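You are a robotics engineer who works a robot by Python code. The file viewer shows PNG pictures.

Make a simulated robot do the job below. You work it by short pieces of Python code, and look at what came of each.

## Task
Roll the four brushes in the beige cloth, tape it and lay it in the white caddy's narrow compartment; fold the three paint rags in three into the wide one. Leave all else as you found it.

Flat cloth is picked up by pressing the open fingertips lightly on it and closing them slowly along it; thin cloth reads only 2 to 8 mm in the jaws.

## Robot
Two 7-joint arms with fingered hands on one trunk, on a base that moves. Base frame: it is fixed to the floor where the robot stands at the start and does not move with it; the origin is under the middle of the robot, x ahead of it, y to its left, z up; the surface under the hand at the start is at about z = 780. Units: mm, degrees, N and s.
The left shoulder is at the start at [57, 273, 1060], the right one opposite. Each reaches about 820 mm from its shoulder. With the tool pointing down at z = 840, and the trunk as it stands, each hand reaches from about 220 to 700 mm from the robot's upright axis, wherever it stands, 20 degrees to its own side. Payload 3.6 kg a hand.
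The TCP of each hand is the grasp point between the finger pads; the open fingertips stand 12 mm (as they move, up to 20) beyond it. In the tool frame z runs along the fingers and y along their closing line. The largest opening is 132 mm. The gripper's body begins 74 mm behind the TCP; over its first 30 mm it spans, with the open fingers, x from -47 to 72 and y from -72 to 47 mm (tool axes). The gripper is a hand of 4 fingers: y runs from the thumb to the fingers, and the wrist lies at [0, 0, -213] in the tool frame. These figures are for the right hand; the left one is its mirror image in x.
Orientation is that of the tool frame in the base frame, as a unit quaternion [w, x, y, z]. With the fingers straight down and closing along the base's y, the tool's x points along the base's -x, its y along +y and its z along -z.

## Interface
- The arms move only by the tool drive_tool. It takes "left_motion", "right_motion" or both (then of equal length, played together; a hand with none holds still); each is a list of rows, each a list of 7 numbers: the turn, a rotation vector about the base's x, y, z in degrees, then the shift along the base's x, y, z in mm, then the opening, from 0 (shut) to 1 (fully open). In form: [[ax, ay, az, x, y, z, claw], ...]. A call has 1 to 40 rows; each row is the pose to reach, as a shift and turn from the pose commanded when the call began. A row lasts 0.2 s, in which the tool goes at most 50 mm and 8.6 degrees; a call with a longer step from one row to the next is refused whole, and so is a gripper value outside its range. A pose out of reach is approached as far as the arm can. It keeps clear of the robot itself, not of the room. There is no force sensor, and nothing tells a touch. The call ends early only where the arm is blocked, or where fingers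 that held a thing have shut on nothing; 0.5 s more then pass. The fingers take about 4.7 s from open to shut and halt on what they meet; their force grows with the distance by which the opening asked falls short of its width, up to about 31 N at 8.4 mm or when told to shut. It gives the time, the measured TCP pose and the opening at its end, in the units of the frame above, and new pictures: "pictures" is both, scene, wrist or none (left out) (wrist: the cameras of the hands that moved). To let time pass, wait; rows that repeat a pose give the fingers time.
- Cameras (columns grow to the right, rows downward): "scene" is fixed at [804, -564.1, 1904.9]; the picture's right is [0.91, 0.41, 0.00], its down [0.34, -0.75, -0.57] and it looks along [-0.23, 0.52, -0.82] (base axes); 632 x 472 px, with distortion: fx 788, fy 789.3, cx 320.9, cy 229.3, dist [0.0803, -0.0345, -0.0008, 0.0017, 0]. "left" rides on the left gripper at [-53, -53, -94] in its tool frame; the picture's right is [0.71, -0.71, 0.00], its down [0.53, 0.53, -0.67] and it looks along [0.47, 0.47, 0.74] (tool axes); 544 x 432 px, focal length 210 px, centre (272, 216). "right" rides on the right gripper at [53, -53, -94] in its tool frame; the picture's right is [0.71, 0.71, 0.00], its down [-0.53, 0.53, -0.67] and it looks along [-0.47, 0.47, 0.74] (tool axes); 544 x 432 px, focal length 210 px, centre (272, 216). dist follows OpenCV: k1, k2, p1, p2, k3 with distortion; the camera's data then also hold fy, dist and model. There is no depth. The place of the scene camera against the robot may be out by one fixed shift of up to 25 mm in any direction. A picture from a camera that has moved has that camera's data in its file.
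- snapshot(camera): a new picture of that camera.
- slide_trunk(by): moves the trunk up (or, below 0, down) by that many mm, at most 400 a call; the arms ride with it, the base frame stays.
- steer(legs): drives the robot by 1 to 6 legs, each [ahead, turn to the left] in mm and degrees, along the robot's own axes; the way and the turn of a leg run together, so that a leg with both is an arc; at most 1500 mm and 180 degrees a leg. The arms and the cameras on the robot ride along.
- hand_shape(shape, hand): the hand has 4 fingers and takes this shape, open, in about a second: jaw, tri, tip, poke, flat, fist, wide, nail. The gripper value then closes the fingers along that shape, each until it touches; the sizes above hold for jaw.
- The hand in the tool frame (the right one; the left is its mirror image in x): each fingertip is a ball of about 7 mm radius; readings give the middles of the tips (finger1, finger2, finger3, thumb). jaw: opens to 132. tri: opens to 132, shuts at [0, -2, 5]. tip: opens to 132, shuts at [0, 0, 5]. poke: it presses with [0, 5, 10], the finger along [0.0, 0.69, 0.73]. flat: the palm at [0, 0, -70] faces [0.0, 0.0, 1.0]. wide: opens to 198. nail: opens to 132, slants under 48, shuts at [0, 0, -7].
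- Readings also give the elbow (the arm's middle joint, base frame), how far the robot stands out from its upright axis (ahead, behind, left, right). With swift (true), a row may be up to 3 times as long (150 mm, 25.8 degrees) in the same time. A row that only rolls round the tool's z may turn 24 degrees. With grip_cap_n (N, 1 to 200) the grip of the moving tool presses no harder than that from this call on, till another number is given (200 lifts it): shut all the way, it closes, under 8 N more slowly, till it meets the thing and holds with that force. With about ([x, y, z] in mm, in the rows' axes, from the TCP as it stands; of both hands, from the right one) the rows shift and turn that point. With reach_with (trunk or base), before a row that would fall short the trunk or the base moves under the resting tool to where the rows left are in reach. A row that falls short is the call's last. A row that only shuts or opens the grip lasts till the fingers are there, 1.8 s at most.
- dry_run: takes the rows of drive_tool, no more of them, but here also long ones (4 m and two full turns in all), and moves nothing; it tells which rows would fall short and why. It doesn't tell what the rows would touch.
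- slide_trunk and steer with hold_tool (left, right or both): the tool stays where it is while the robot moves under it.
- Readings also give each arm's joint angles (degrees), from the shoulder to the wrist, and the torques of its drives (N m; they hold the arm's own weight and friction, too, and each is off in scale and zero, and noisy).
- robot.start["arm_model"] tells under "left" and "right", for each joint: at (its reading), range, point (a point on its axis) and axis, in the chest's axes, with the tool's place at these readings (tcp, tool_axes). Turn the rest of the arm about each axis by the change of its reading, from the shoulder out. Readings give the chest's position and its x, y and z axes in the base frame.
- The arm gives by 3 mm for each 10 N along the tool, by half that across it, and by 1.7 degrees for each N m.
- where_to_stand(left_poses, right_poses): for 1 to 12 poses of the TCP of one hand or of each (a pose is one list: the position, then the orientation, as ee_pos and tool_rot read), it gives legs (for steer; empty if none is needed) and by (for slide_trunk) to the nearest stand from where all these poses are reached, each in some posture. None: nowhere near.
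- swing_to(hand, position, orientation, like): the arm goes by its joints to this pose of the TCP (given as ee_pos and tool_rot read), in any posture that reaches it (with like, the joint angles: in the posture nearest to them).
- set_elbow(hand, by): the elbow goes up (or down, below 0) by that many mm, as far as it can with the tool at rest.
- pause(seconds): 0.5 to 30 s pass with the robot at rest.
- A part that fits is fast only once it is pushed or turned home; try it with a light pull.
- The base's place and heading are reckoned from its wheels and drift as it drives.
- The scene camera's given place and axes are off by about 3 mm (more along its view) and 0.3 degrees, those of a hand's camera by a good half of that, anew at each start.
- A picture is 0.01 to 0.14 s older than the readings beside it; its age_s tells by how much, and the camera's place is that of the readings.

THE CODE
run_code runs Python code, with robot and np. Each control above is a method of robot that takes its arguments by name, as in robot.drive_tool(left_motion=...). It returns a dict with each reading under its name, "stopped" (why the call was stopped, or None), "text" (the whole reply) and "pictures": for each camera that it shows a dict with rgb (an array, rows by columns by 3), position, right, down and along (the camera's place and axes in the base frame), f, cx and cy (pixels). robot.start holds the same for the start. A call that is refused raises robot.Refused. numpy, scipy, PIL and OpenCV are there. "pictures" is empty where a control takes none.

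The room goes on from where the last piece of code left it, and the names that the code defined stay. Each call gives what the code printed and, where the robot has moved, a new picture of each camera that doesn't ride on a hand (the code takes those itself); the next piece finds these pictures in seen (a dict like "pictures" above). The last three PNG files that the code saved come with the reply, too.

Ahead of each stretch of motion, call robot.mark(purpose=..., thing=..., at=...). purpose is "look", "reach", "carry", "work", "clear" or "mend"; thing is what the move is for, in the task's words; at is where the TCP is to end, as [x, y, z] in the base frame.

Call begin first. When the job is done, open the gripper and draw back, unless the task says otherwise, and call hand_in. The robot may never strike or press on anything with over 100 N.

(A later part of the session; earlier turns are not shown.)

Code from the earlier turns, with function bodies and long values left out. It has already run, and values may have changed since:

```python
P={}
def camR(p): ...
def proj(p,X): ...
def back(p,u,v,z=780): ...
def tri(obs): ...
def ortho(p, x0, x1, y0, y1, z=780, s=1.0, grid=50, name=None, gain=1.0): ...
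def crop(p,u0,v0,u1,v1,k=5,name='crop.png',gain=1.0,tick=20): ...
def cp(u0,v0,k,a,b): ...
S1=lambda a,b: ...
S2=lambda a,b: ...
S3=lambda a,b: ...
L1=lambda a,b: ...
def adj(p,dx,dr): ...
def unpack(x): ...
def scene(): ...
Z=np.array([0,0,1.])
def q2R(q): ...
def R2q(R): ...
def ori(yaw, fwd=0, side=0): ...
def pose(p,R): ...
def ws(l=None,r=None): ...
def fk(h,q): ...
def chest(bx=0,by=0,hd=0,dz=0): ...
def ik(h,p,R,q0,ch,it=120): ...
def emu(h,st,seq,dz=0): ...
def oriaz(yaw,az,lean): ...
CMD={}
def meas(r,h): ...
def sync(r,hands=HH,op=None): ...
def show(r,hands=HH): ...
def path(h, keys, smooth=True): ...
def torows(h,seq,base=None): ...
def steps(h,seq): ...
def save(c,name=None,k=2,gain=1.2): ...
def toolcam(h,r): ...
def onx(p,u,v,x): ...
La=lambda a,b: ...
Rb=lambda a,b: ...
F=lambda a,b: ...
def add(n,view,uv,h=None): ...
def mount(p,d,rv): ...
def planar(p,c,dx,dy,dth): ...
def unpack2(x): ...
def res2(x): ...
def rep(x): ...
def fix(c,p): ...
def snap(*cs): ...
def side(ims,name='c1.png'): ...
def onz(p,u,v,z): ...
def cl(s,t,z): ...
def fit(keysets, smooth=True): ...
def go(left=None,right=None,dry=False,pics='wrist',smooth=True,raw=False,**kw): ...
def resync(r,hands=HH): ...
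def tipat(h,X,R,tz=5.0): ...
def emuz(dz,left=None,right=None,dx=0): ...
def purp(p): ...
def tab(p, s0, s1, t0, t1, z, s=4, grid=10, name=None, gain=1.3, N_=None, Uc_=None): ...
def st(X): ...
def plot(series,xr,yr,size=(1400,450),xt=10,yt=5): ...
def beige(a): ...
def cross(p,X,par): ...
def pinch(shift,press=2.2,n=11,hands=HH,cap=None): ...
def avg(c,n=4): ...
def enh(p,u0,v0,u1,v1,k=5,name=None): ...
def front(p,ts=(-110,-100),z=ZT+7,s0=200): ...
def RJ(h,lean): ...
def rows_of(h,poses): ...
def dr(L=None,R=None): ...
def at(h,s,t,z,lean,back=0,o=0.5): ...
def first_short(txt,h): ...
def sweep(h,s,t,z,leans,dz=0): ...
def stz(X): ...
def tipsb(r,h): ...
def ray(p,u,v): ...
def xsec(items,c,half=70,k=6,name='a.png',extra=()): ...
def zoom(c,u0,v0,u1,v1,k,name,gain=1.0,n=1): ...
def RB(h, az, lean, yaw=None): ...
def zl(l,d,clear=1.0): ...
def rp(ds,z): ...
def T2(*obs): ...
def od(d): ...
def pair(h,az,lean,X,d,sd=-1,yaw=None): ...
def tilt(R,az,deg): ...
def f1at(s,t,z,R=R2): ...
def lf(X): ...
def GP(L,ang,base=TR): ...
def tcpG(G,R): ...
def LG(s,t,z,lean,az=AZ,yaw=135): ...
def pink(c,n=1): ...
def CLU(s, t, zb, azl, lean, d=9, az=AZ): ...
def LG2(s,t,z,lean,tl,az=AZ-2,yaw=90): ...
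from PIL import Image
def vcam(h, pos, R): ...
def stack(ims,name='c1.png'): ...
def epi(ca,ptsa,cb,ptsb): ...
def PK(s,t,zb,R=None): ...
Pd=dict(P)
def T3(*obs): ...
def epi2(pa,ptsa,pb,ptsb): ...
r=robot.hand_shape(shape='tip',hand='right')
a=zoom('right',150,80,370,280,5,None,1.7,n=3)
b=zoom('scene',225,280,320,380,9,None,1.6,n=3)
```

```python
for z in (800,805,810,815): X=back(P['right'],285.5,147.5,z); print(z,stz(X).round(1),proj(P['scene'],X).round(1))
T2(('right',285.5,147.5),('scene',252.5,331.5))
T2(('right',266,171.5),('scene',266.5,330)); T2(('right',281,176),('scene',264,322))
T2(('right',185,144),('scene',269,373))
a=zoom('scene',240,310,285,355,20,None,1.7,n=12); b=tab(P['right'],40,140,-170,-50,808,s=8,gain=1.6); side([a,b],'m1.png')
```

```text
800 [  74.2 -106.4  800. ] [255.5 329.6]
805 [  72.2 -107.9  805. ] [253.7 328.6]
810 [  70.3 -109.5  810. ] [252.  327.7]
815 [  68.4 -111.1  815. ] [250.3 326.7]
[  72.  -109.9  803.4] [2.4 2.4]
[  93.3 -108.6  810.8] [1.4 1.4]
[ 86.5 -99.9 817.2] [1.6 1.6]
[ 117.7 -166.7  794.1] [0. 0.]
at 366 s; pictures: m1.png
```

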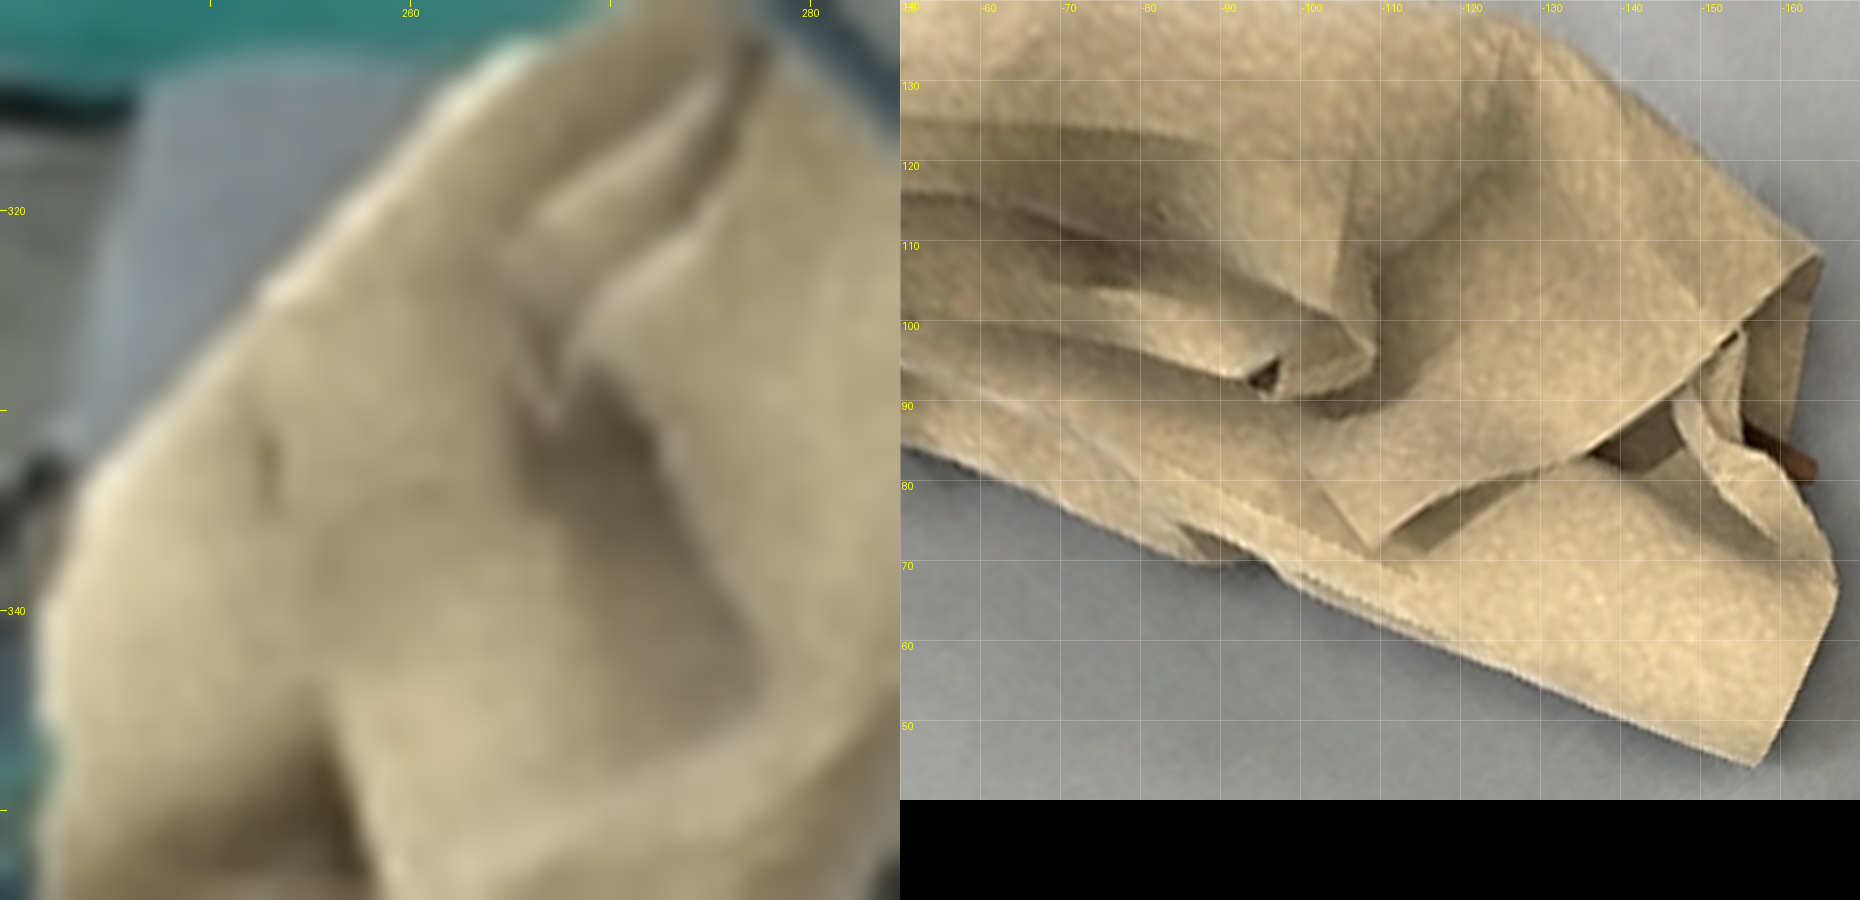

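```python
def XP(s,t,z,azc,lean,half,sd=-1,h='right'):
    # tip pinch across the thickness; (s,t,z) = middle of the near (lower) tip; azc = inward direction in the cloth frame; lean>0: wrist back
    az=6.4+azc; R=oriaz(az-90,az,lean); y=R.apply([0,1,0])
    C=cl(s,t,z)+y*half*(1 if sd<0 else -1)
    return (C-R.apply([0,0,5.3]),R,max((2*half-14)/132,0.0))
k=XP(54,-114,800,8,45,24)
print(stz(k[0]),k[1].apply([0,1,0]),k[1].apply([0,0,1]))
mid=(cl(62,-110,850),oriaz(-40,14,22),0.6)
Rk=[(6,*mid),(7,*k)]
t=go(None,Rk,dry=True)
if t.startswith('every'):
    r=go(None,Rk,pics='none'); print([np.round(x,1) for x in tipsb(r,'right')])
    snap()
    a=zoom('right',150,100,390,290,4,None,1.6,n=3); b=zoom('scene',225,280,320,380,8,None,1.6,n=3); side([a,b],'m1.png')
```

```text
[  67.09421249 -112.15972845  820.71822869] [0.68489172 0.17585031 0.70710678] [ 0.68489172  0.17585031 -0.70710678]
13 rows {'right': (np.float64(6.7), np.float64(6.8))}
right hand would fall short: row 7, 8, 9, 10, 11, 12, 13 (row 7: joint 1, 4 at its end (1 is at the shoulder); short by 2.0 mm and 3.0 degrees; the last pose is in reach with the trunk moved by -150.0 mm; with reach_with the robot looks for a place from which the rows are in reach)
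right fingertips at the last pose, as now bent (base frame): [[465.0, -3.0, 826.0], [546.0, -79.0, 867.0], [513.0, -182.0, 825.0], [449.0, -104.0, 767.0]]
at 366 s; pictures: scene
```

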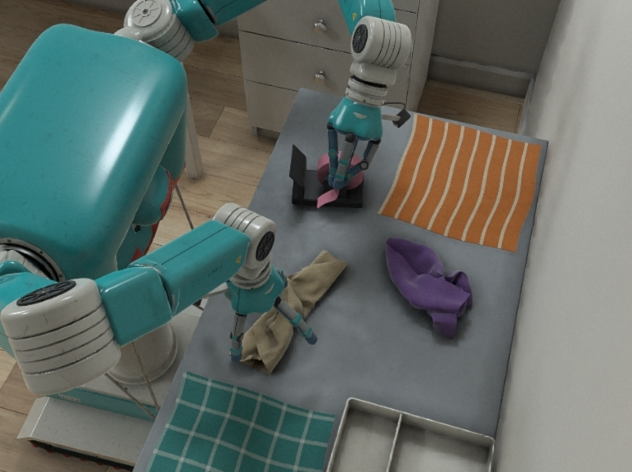

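```python
for azc in (8,25,40,55):
    for lean in (20,30,40):
        k=XP(56,-116,800,azc,lean,22)
        t=dr(None,[(cl(66,-112,850),oriaz(azc+6.4-90,azc+6.4,lean*0.6),0.6),k])
        print(azc,lean,t[:130].replace('\n',' '))
```

```text
8 20 every row is in reach right fingertips at the last pose, as now bent (base frame): [[475.0, -3.0, 820.0], [568.0, -76.0, 832.0], [
8 30 right hand would fall short: row 2 (row 2: joint 1, 3, 4 at its end (1 is at the shoulder); short by 18.0 mm and 6.0 degrees; the 
8 40 right hand would fall short: row 2 (row 2: joint 1, 4 at its end (1 is at the shoulder); short by 32.0 mm and 17.0 degrees; the la
25 20 every row is in reach right fingertips at the last pose, as now bent (base frame): [[448.0, -9.0, 820.0], [558.0, -52.0, 832.0], [
25 30 right hand would fall short: row 2 (row 2: joint 4 at its end (1 is at the shoulder); short by 24.0 mm and 8.0 degrees; another po
25 40 right hand would fall short: row 2 (row 2: joint 1, 3, 4 at its end (1 is at the shoulder); short by 32.0 mm and 17.0 degrees; the
40 20 every row is in reach right fingertips at the last pose, as now bent (base frame): [[426.0, -21.0, 820.0], [543.0, -34.0, 832.0], 
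40 30 right hand would fall short: row 2 (row 2: joint 4 at its end (1 is at the shoulder); short by 23.0 mm and 8.0 degrees; another po
40 40 right hand would fall short: row 2 (row 2: joint 1, 3, 4 at its end (1 is at the shoulder); short by 33.0 mm and 16.0 degrees; the
55 20 every row is in reach right fingertips at the last pose, as now bent (base frame): [[408.0, -38.0, 820.0], [525.0, -21.0, 832.0], 
55 30 right hand would fall short: row 2 (row 2: joint 4 at its end (1 is at the shoulder); short by 15.0 mm and 5.0 degrees; another po
55 40 right hand would fall short: row 2 (row 2: joint 4 at its end (1 is at the shoulder); short by 29.0 mm and 14.0 degrees; the last
at 366 s; pictures: scene
```

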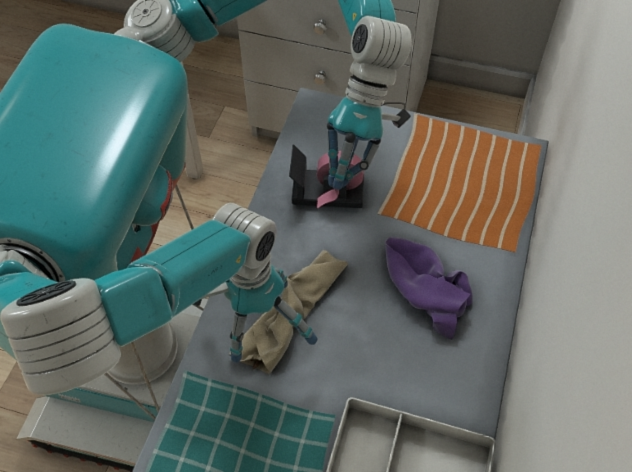

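```python
k=XP(55,-105,800,-15,20,22)
Rk=[(6,cl(68,-108,840),oriaz(-60,-8,11),0.55),(6,*k)]
t=go(None,Rk,dry=True)
if t.startswith('every'):
    r=go(None,Rk,pics='none'); print([np.round(x,1) for x in tipsb(r,'right')])
    Pe=dict(P); snap()
    a=zoom('right',150,100,390,290,4,None,1.6,n=3); b=zoom('scene',225,280,320,380,8,None,1.6,n=3); side([a,b],'m1.png')
```

```text
14 rows {'right': (np.float64(5.4), np.float64(8.1))}
every row is in reach
right fingertips at the last pose, as now bent (base frame): [[511.0, 4.0, 820.0], [567.0, -100.0, 832.0], [484.0, -179.0, 818.0], [435.0, -80.0, 783.0]]
t 368.9 stopped None
right pos [499.2 -89.2 813.2] d [0.2 0.5 0.7] rot err [-0.1  0.2  0.1] w 32.8 q [ 149.   49. -123.  139.   95.  -52.  123.] tq [10.75, 2.83, 1.27, -1.54, -0.05, -0.04, 0.0]
   tips [[94.3, 0.6, -8.6], [0.2, 20.9, 3.8], [-93.9, -0.1, -8.1], [-0.7, -21.6, 3.7]]
[array([ 95.5, -17.6, 821.2]), array([  93.8, -114.6,  816.7]), array([  46.6, -199.4,  821.1]), array([  54.8, -105.2,  802.4])]
at 369 s; pictures: scene, m1.png
```

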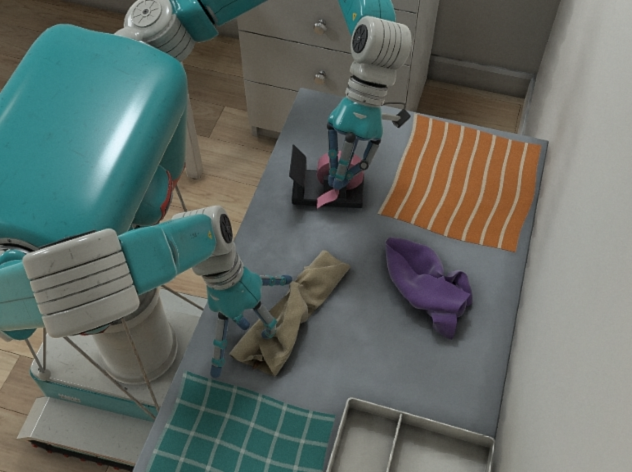

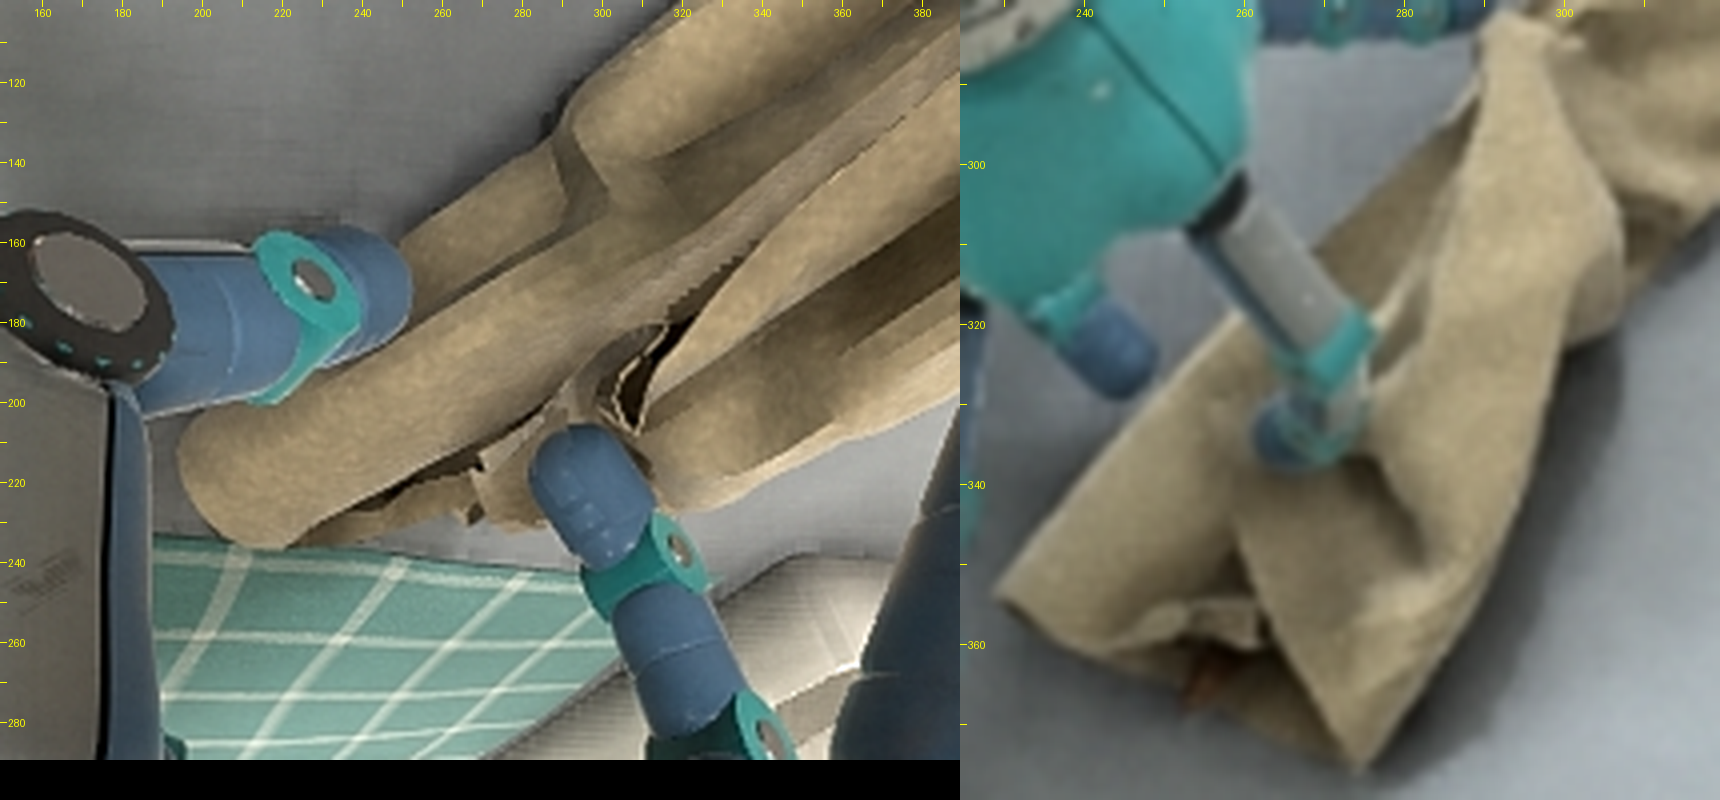

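```python
zoom('right',220,150,340,245,11,'m1.png',1.8,n=6)
a=zoom('left',205,20,345,175,6,None,1.0,n=4); b=zoom('scene',240,305,295,360,16,None,1.7,n=10); side([a,b],'m2.png')
for z in (800,805,810,815): print(z,proj(P['right'],cl(70,-109,z)).round(1), stz(back(P['right'],267.5,213,z)).round(1), stz(back(P['right'],291,195,z)).round(1))
```

```text
800 [262.5 181.6] [  89.6 -136.   800. ] [  95.3 -114.2  800. ]
805 [264.3 187.9] [  84.8 -130.2  805. ] [  90.1 -109.7  805. ]
810 [266.3 194.6] [  80.  -124.4  810. ] [  84.9 -105.2  810. ]
815 [268.4 201.6] [  75.1 -118.5  815. ] [  79.7 -100.7  815. ]
at 369 s; pictures: m1.png, m2.png
```

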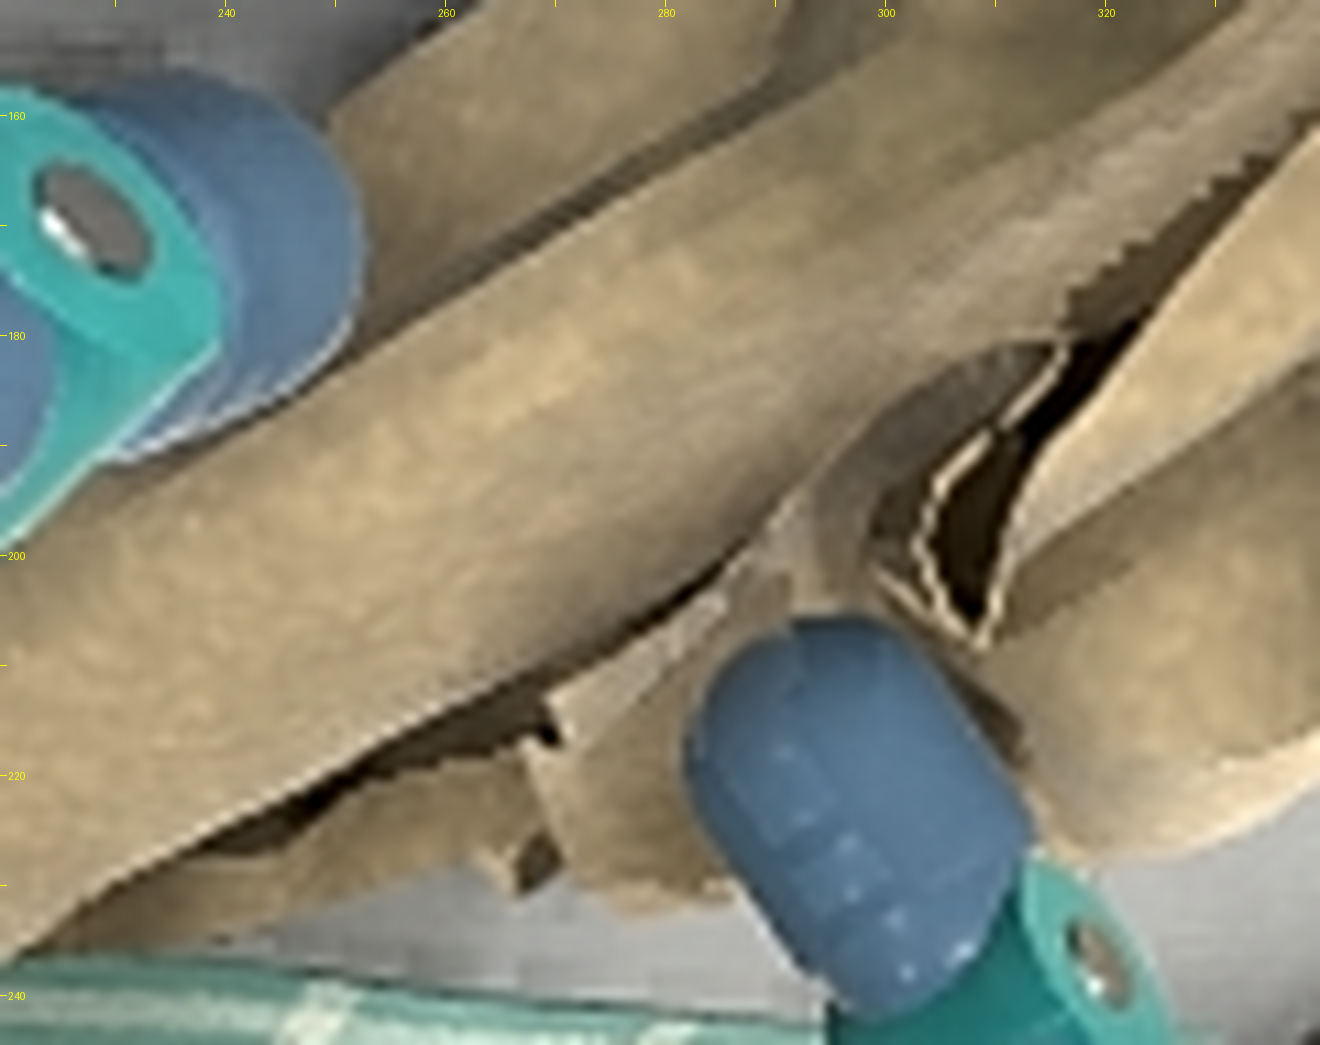

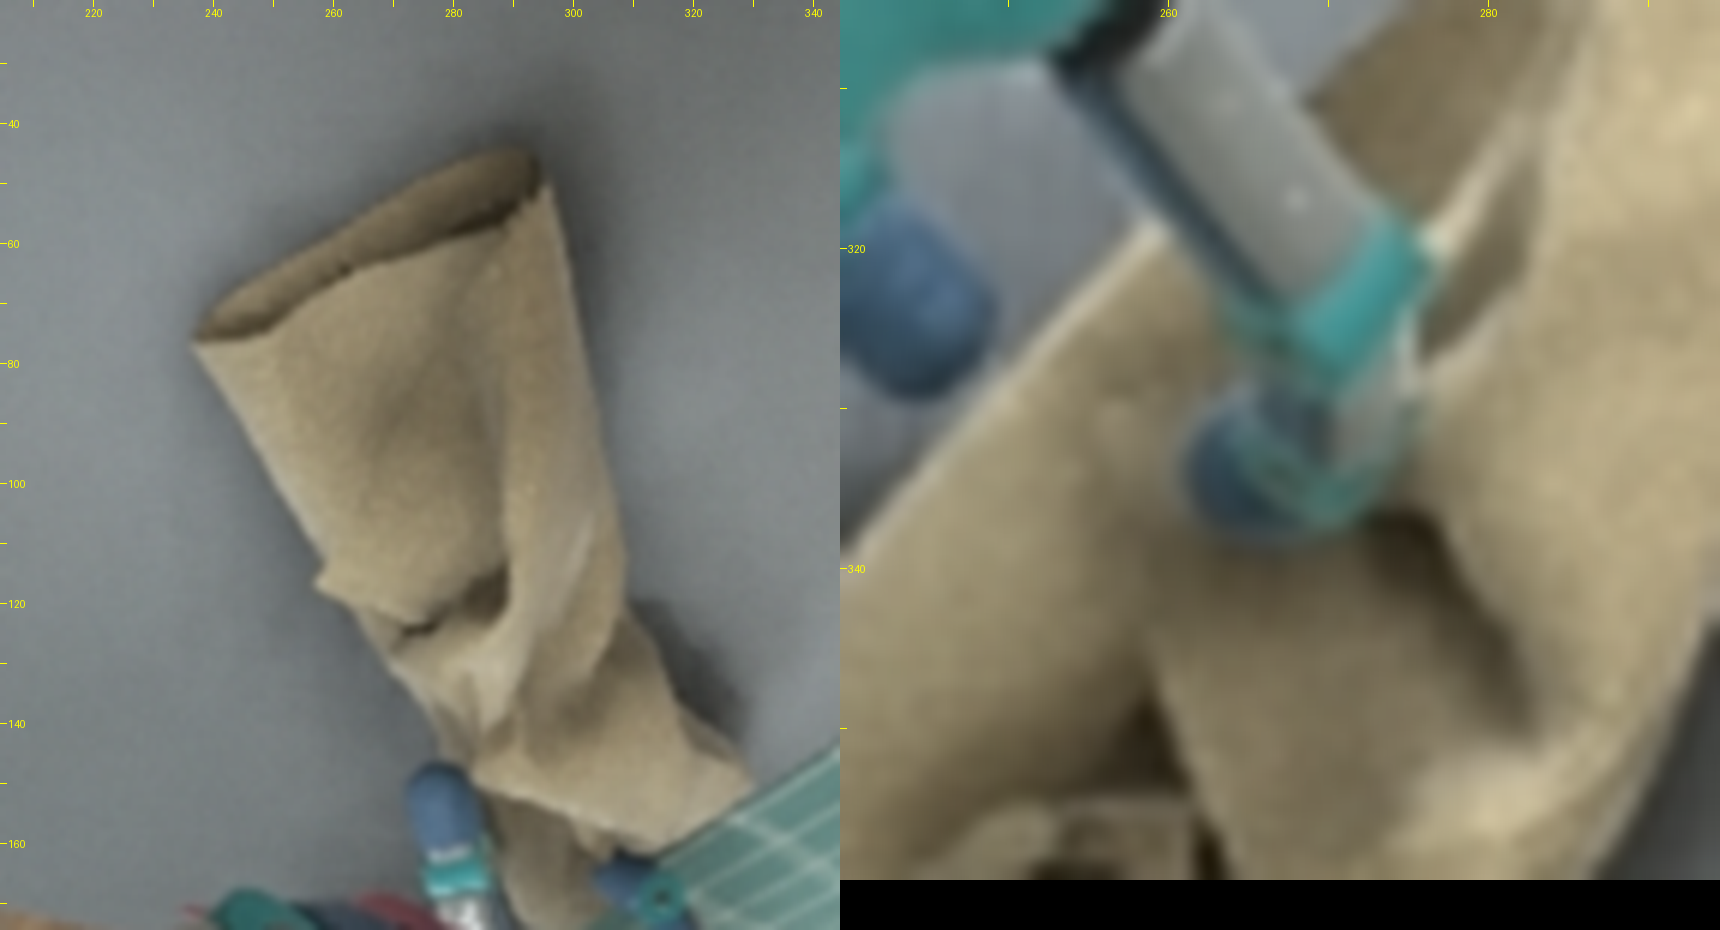

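```python
def TP(s,t,z,azc,lean,half,tl=0):
    # tip pinch, (s,t,z) = middle between the tips; pinch line along azc (cloth frame); lean>0 wrist back; tl>0 wrist to the right
    az=6.4+azc; R=tilt(oriaz(az-90,az,lean),az,tl)
    return (cl(s,t,z)-R.apply([0,0,5]),R,max((2*half-14)/132,0.0))
k=TP(88,-98,842,-15,5,20,10)
print([stz(k[0]+k[1].apply(x)).round() for x in ([94,0,-7],[-94,0,-7])])
Pe=dict(P)
r=go(None,[(3,CMD['right'][0]+Z*24,None,None),(4,*k)],pics='none'); print([np.round(x,1) for x in tipsb(r,'right')])
snap()
a=zoom('right',170,90,390,270,5,None,1.7,n=3); b=zoom('scene',225,280,320,380,9,None,1.6,n=3); side([a,b],'m1.png')
```

```text
[array([110., -10., 870.]), array([  62., -189.,  837.])]
t 371.0 stopped None
right pos [512.9 -76.6 848.1] d [1.1 0.5 1.2] rot err [0.  0.2 0. ] w 27.3 q [ 140.   65. -114.  130.  113.  -54.   98.] tq [11.91, 0.09, 2.16, -1.79, -0.06, 0.13, 0.11]
   tips [[94.3, 0.1, -6.7], [0.1, 19.9, 4.1], [-94.9, -0.3, -8.8], [0.2, -18.6, 4.2]]
[array([111.8,  -9.7, 871. ]), array([ 108.1, -103.1,  845.7]), array([  62.9, -189.8,  840.3]), array([ 71.2, -92.5, 842.5])]
at 371 s; pictures: scene, m1.png
```

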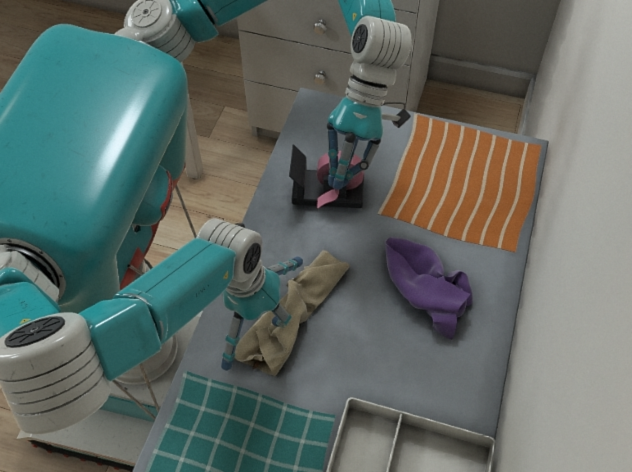

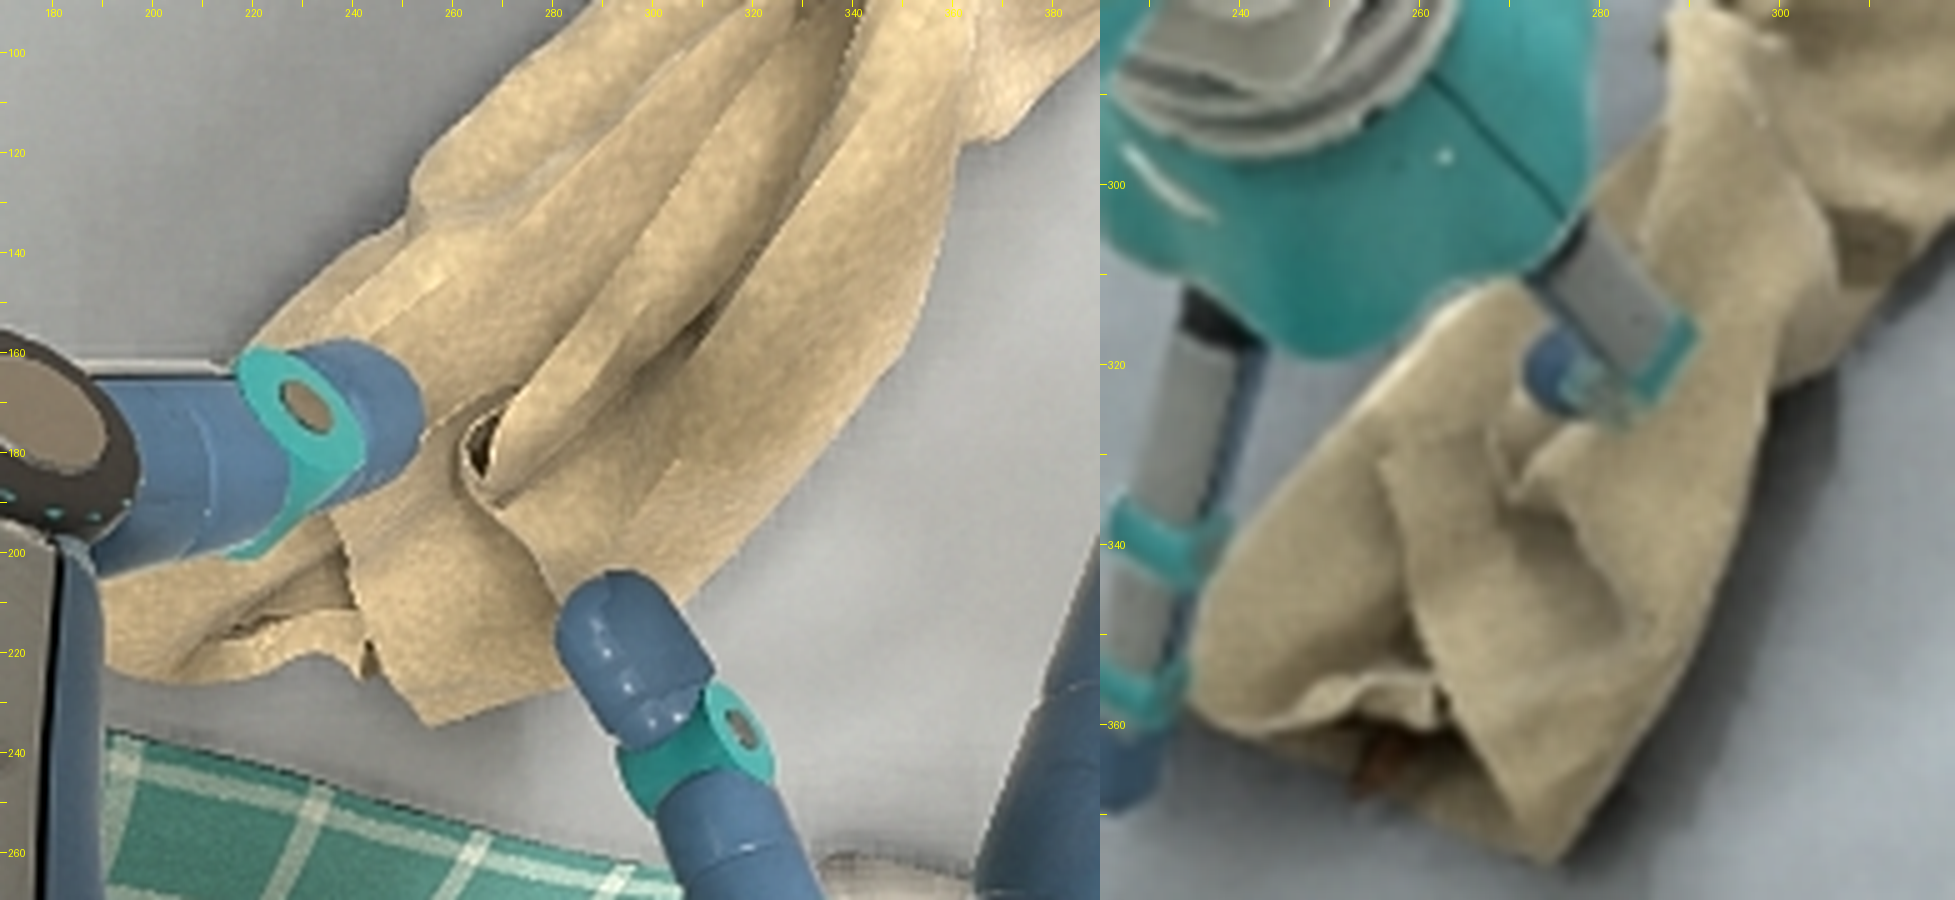

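```python
for z in (803,806,809,812): X=back(P['scene'],256,331,z); print(z,stz(X).round(1),proj(P['right'],X).round(1))
def XQ(s,t,z,azc,lean,half,tl=10):
    # as TP, but (s,t,z) is the middle of the thumb's tip
    p,R,o=TP(s,t,z,azc,lean,half,tl); return (p+R.apply([0,half,0]),R,o)
k=XQ(56,-106,808,-12,20,16)
print([stz(k[0]+k[1].apply(x)).round() for x in ([94,0,-7],[-94,0,-7],[0,16,5],[0,-16,5])])
Rk=[(4,k[0]+Z*16,k[1],k[2]),(3,*k)]
t=go(None,Rk,dry=True)
if t.startswith('every'):
    Pe=dict(P)
    r=go(None,Rk,pics='none'); print([np.round(x,1) for x in tipsb(r,'right')])
    snap()
    a=zoom('right',210,130,340,240,9,None,1.8,n=4); b=zoom('scene',235,305,290,360,14,None,1.7,n=6); side([a,b],'m1.png')
```

```text
803 [  76.6 -109.8  803. ] [239.5 172.7]
806 [  77.3 -111.2  806. ] [240.  176.6]
809 [  78.  -112.6  809. ] [240.4 180.5]
812 [  78.7 -114.   812. ] [240.8 184.5]
[array([ 85., -21., 841.]), array([  47., -202.,  808.]), array([  85., -114.,  819.]), array([  56., -106.,  808.])]
7 rows {'right': (np.float64(8.7), np.float64(3.7))}
every row is in reach
right fingertips at the last pose, as now bent (base frame): [[501.0, 0.0, 841.0], [515.0, -93.0, 821.0], [482.0, -186.0, 810.0], [478.0, -87.0, 807.0]]
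t 373.0 stopped None
right pos [495.8 -89.5 819.2] d [1.2 1.4 1.2] rot err [-0.   0.3  0. ] w 17.6 q [ 168.   40. -147.  144.   86.  -20.  131.] tq [7.93, 2.93, 0.14, -1.84, -0.07, -0.05, 0.1]
   tips [[96.7, 0.4, -9.0], [0.1, 15.5, 5.3], [-92.2, -0.2, -5.2], [0.1, -15.5, 6.4]]
[array([ 87. , -17. , 844.4]), array([  86.1, -112.6,  819.5]), array([  49.1, -198.5,  808. ]), array([  58.3, -104.7,  808.1])]
at 373 s; pictures: scene, m1.png
```

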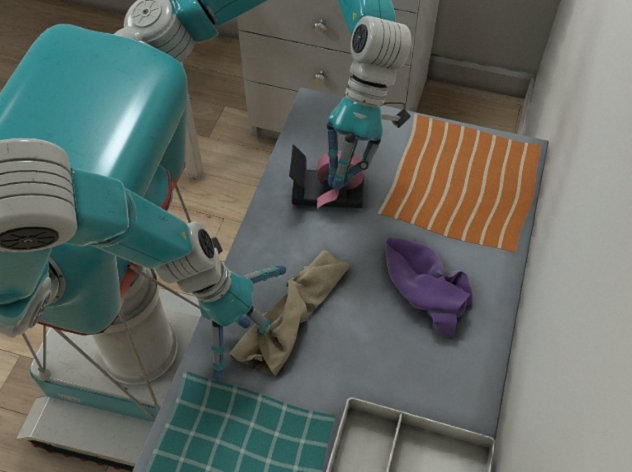

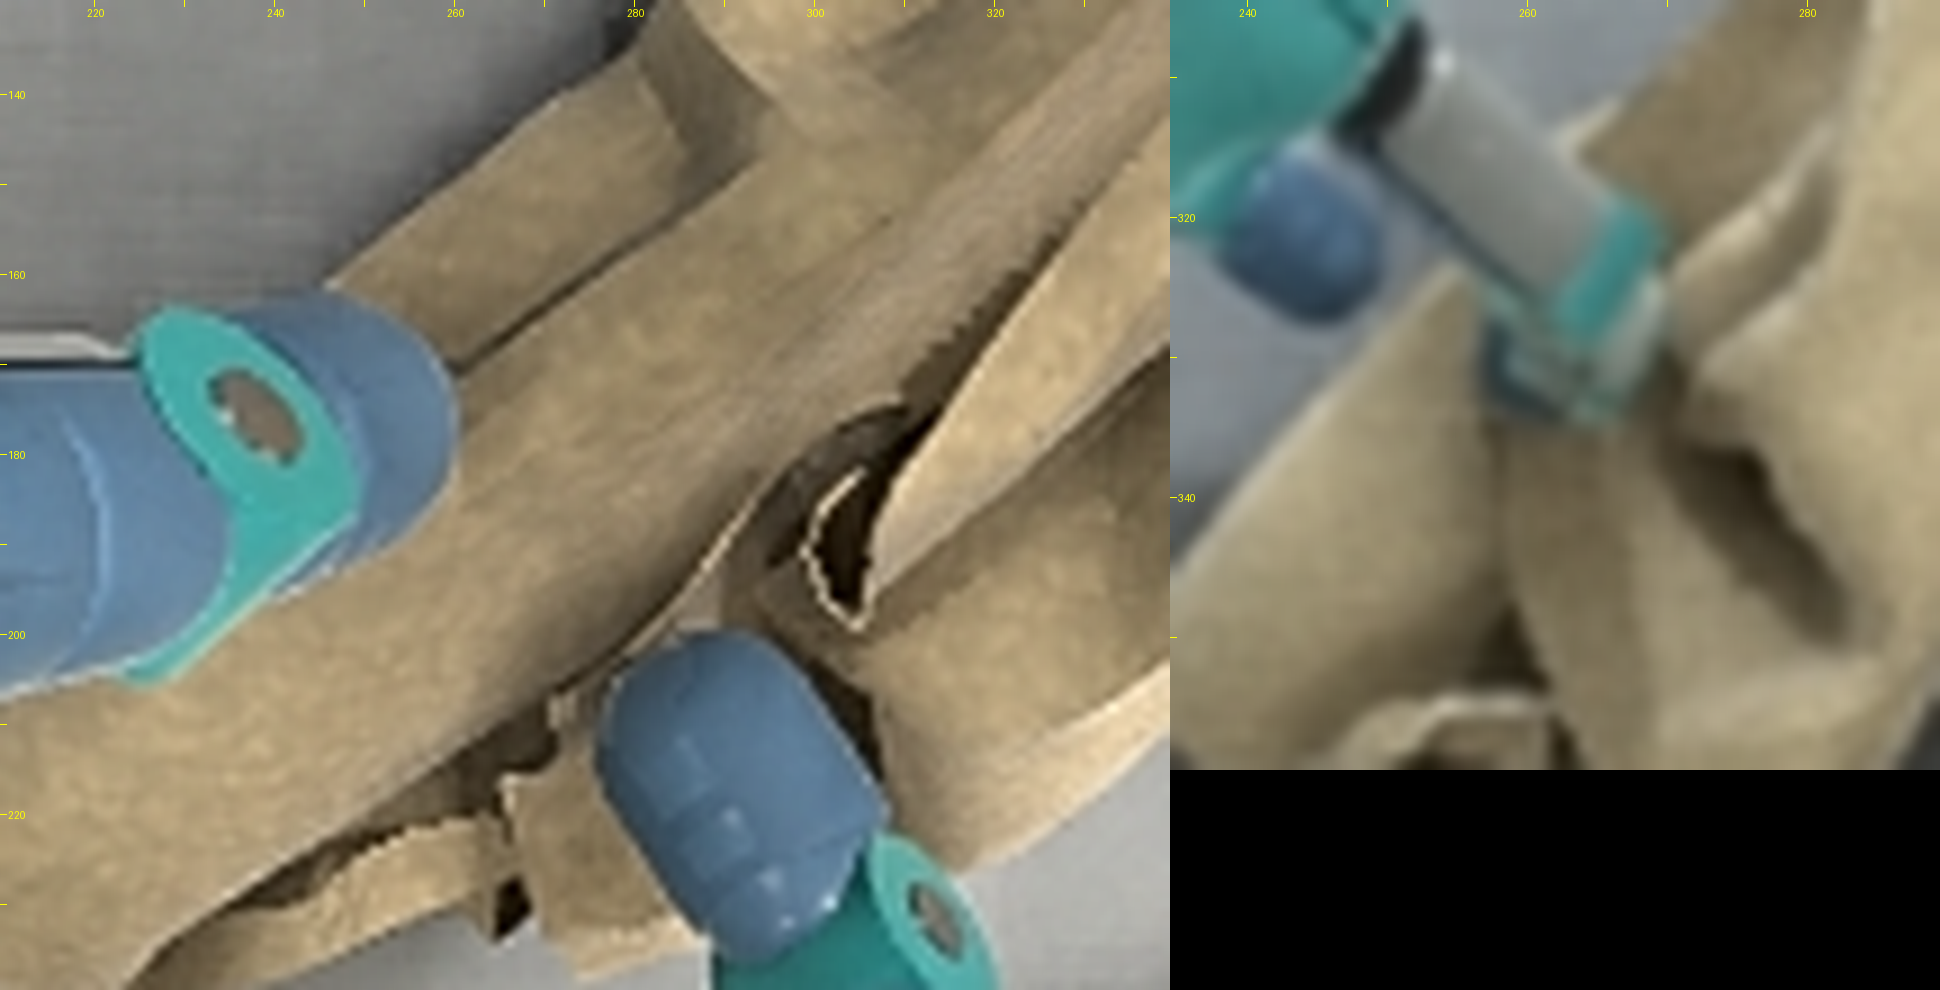

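```python
robot.mark(purpose='mend',thing='beige cloth',at=list(map(float,cl(112,-48,865))))
AZ2=-11
Rk=[(4,cl(80,-105,858),oriaz(-88,-6,8),0.3),(15,cl(112,-48,868),RB('right',AZ2,0),0.6)]
t=go(None,Rk,dry=True)
if t.startswith('every'):
    r=go(None,Rk,pics='none')
    r=robot.hand_shape(shape='jaw',hand='right'); CMD['right'][2]=1.0; show(r,('right',))
    snap()
    ims=[tab(P['left'],30,200,-190,110,792,s=4,gain=1.0,grid=20),tab(P['right'],30,200,-190,110,792,s=4,gain=1.5,grid=20)]
    stack(ims,'m1.png')
    Image.fromarray(np.clip(P['right']['rgb']*1.5,0,255).astype('uint8')).resize((1088,864),Image.LANCZOS).save('m2.png')
```

```text
19 rows {'right': (np.float64(13.1), np.float64(8.1))}
every row is in reach
right fingertips at the last pose, as now bent (base frame): [[451.0, -78.0, 878.0], [522.0, -11.0, 864.0], [607.0, 28.0, 875.0], [540.0, -37.0, 863.0]]
t 377.3 stopped None
right pos [530.9 -23.9 869.2] d [0.2 0.  1.2] rot err [-0.  -0.   0.4] w 78.4 q [129.  51. -97. 110. 120. -75. -37.] tq [13.79, 4.34, 3.33, -1.83, -0.05, 0.05, -0.02]
   tips [[96.7, 0.4, -9.0], [-0.1, 46.2, 4.5], [-92.2, -0.2, -5.2], [0.7, -46.2, 5.5]]
t 378.2 stopped None
right pos [530.9 -24.  869.2] d [ 0.2 -0.1  1.2] rot err [-0.  -0.   0.2] w 128.7 q [129.  52. -97. 110. 120. -75. -37.] tq [14.7, 4.31, 3.11, -2.01, 0.05, 0.01, 0.0]
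   tips [[73.9, -0.3, 4.6], [0.2, 71.9, 4.9], [-72.5, -0.2, 5.9], [-0.4, -71.8, 4.6]]
at 378 s; pictures: scene, m1.png, m2.png
```

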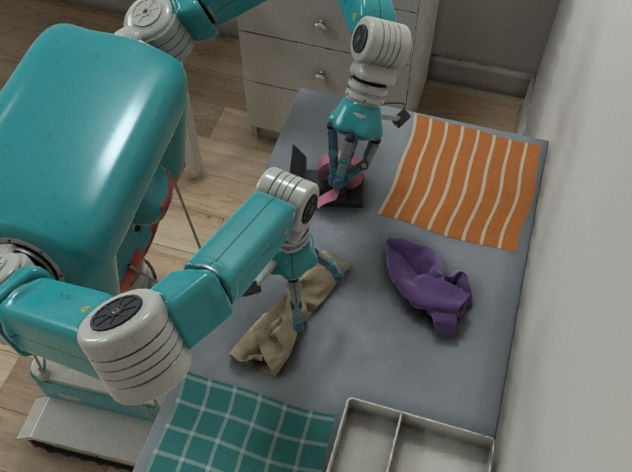

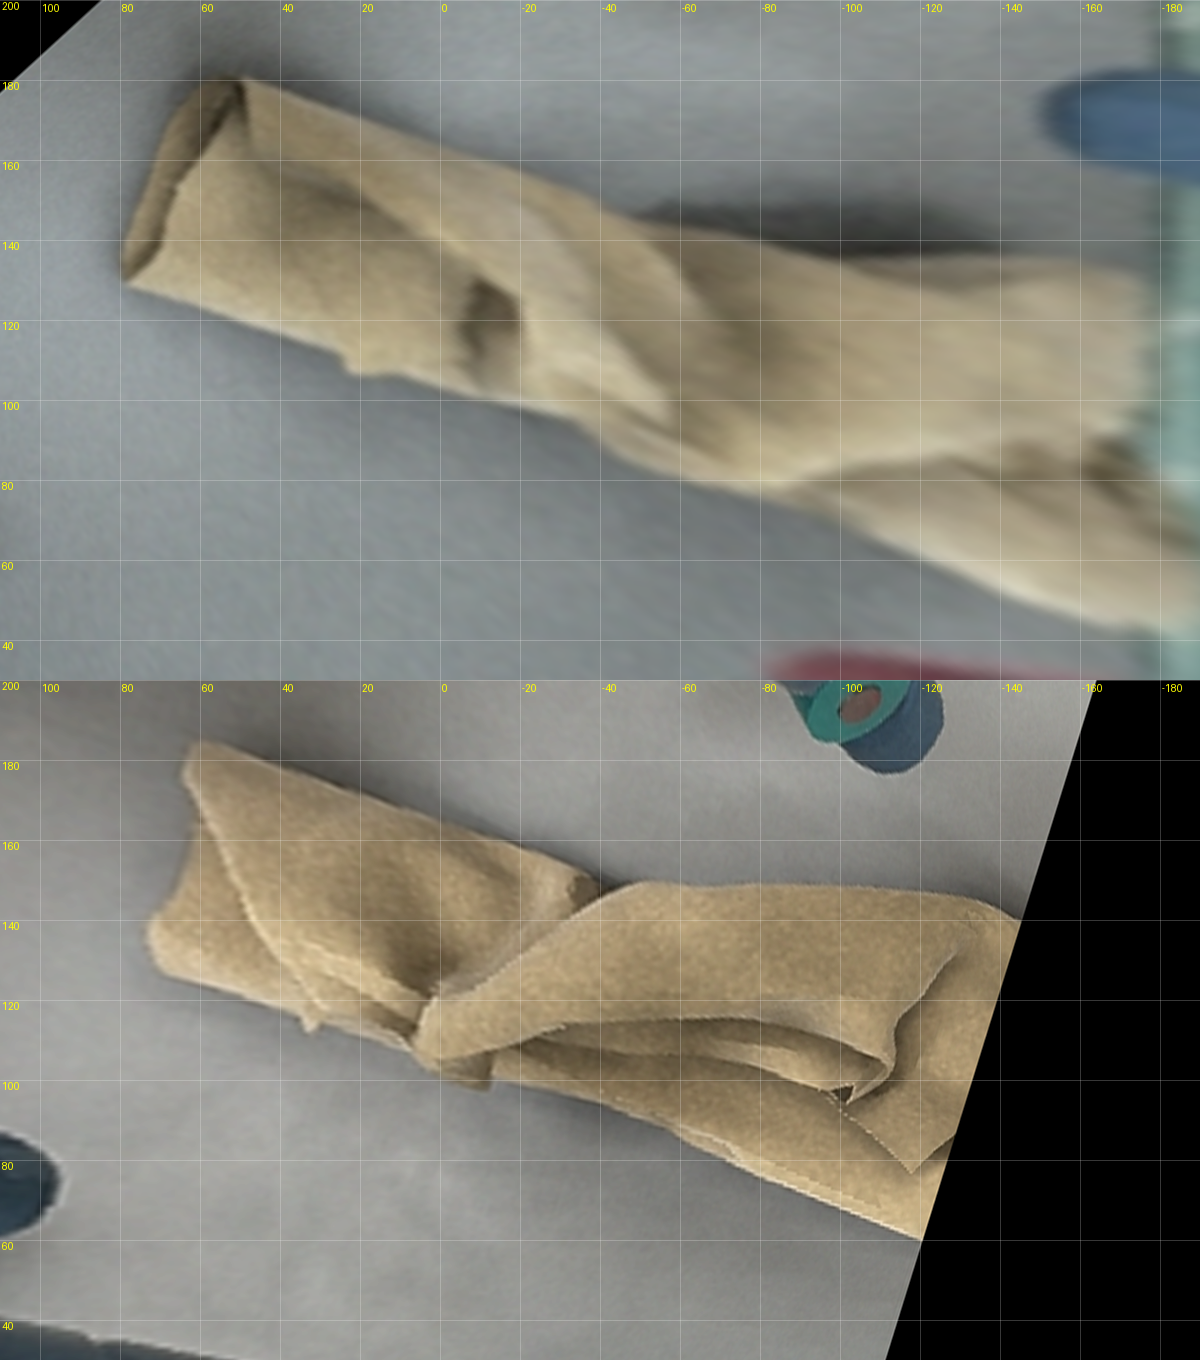

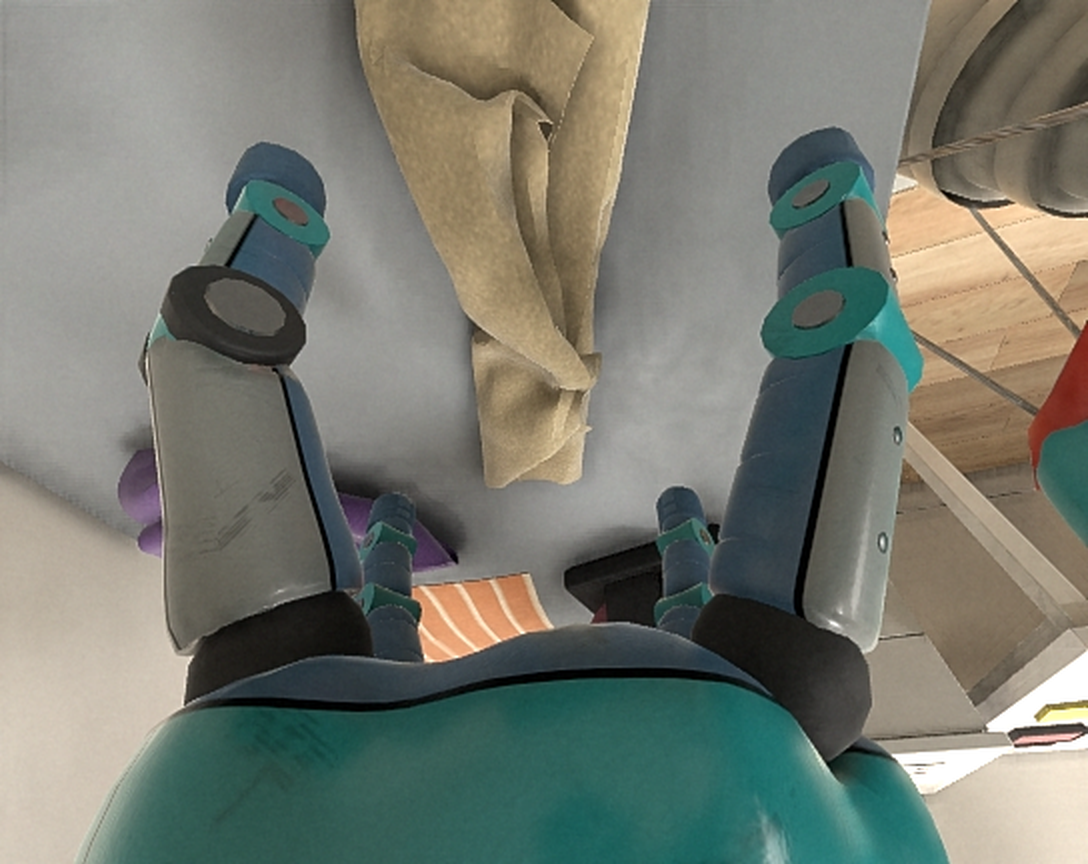

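```python
AZ2=-12.5
Rg=RB('right',AZ2,0)
robot.mark(purpose='mend',thing='beige cloth',at=list(map(float,cl(109,-62,795))))
Rk=[(7,cl(112,-63,830),Rg,od(40)),(5,cl(112,-63,795.2),Rg,od(37))]
r=go(None,Rk,pics='none',grip_cap_n=6)
print([np.round(x,1) for x in tipsb(r,'right')])
S=[(cl(112-5*min(1,(i+1)/6),-63+1.5*min(1,(i+1)/6),795.0),Rg,0.0) for i in range(7)]+[(cl(107,-61.5,795.0),Rg,0.0)]*3
r=go(None,S,raw=True,pics='none',grip_cap_n=6)
print([np.round(x,1) for x in tipsb(r,'right')])
snap()
a=Image.fromarray(np.clip(P['right']['rgb']*1.5,0,255).astype('uint8')).resize((1088,864),Image.LANCZOS); b=zoom('left',205,20,345,175,5,None,1.0); side([a,b],'m1.png')
```

```text
t 381.1 stopped None
right pos [532.3 -38.6 796. ] d [-0.   0.2  0.8] rot err [-0.   0.1  0.1] w 88.1 q [ 123.   51. -102.  116.  112.  -67.  -32.] tq [14.48, 3.3, 3.43, -1.7, -0.02, 0.08, 0.06]
   tips [[49.4, -0.1, 6.0], [0.0, 49.2, 5.6], [-49.7, -0.4, 5.2], [-0.1, -51.0, 4.5]]
[array([ 67.7, -84.7, 790.1]), array([ 90.2, -18.6, 790.4]), array([156.7, -41.2, 790.7]), array([ 134.6, -108.5,  791.5])]
t 385.3 stopped None
right pos [528.8 -37.3 800.3] d [1.6 0.6 5.3] rot err [-0.1 -0.4  0.3] w 42.5 q [ 123.   51. -101.  116.  111.  -67.  -32.] tq [9.88, 1.35, 1.16, 0.74, 0.5, 0.05, 0.05]
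   tips [[27.0, 0.4, 5.2], [0.3, 28.0, 5.4], [-28.1, -0.1, 5.0], [-0.3, -26.4, 5.1]]
[array([ 84.3, -72.7, 795. ]), array([ 96. , -36.2, 794.7]), array([133.9, -48.7, 795.4]), array([120.7, -84.6, 795.3])]
at 385 s; pictures: scene, m1.png
```

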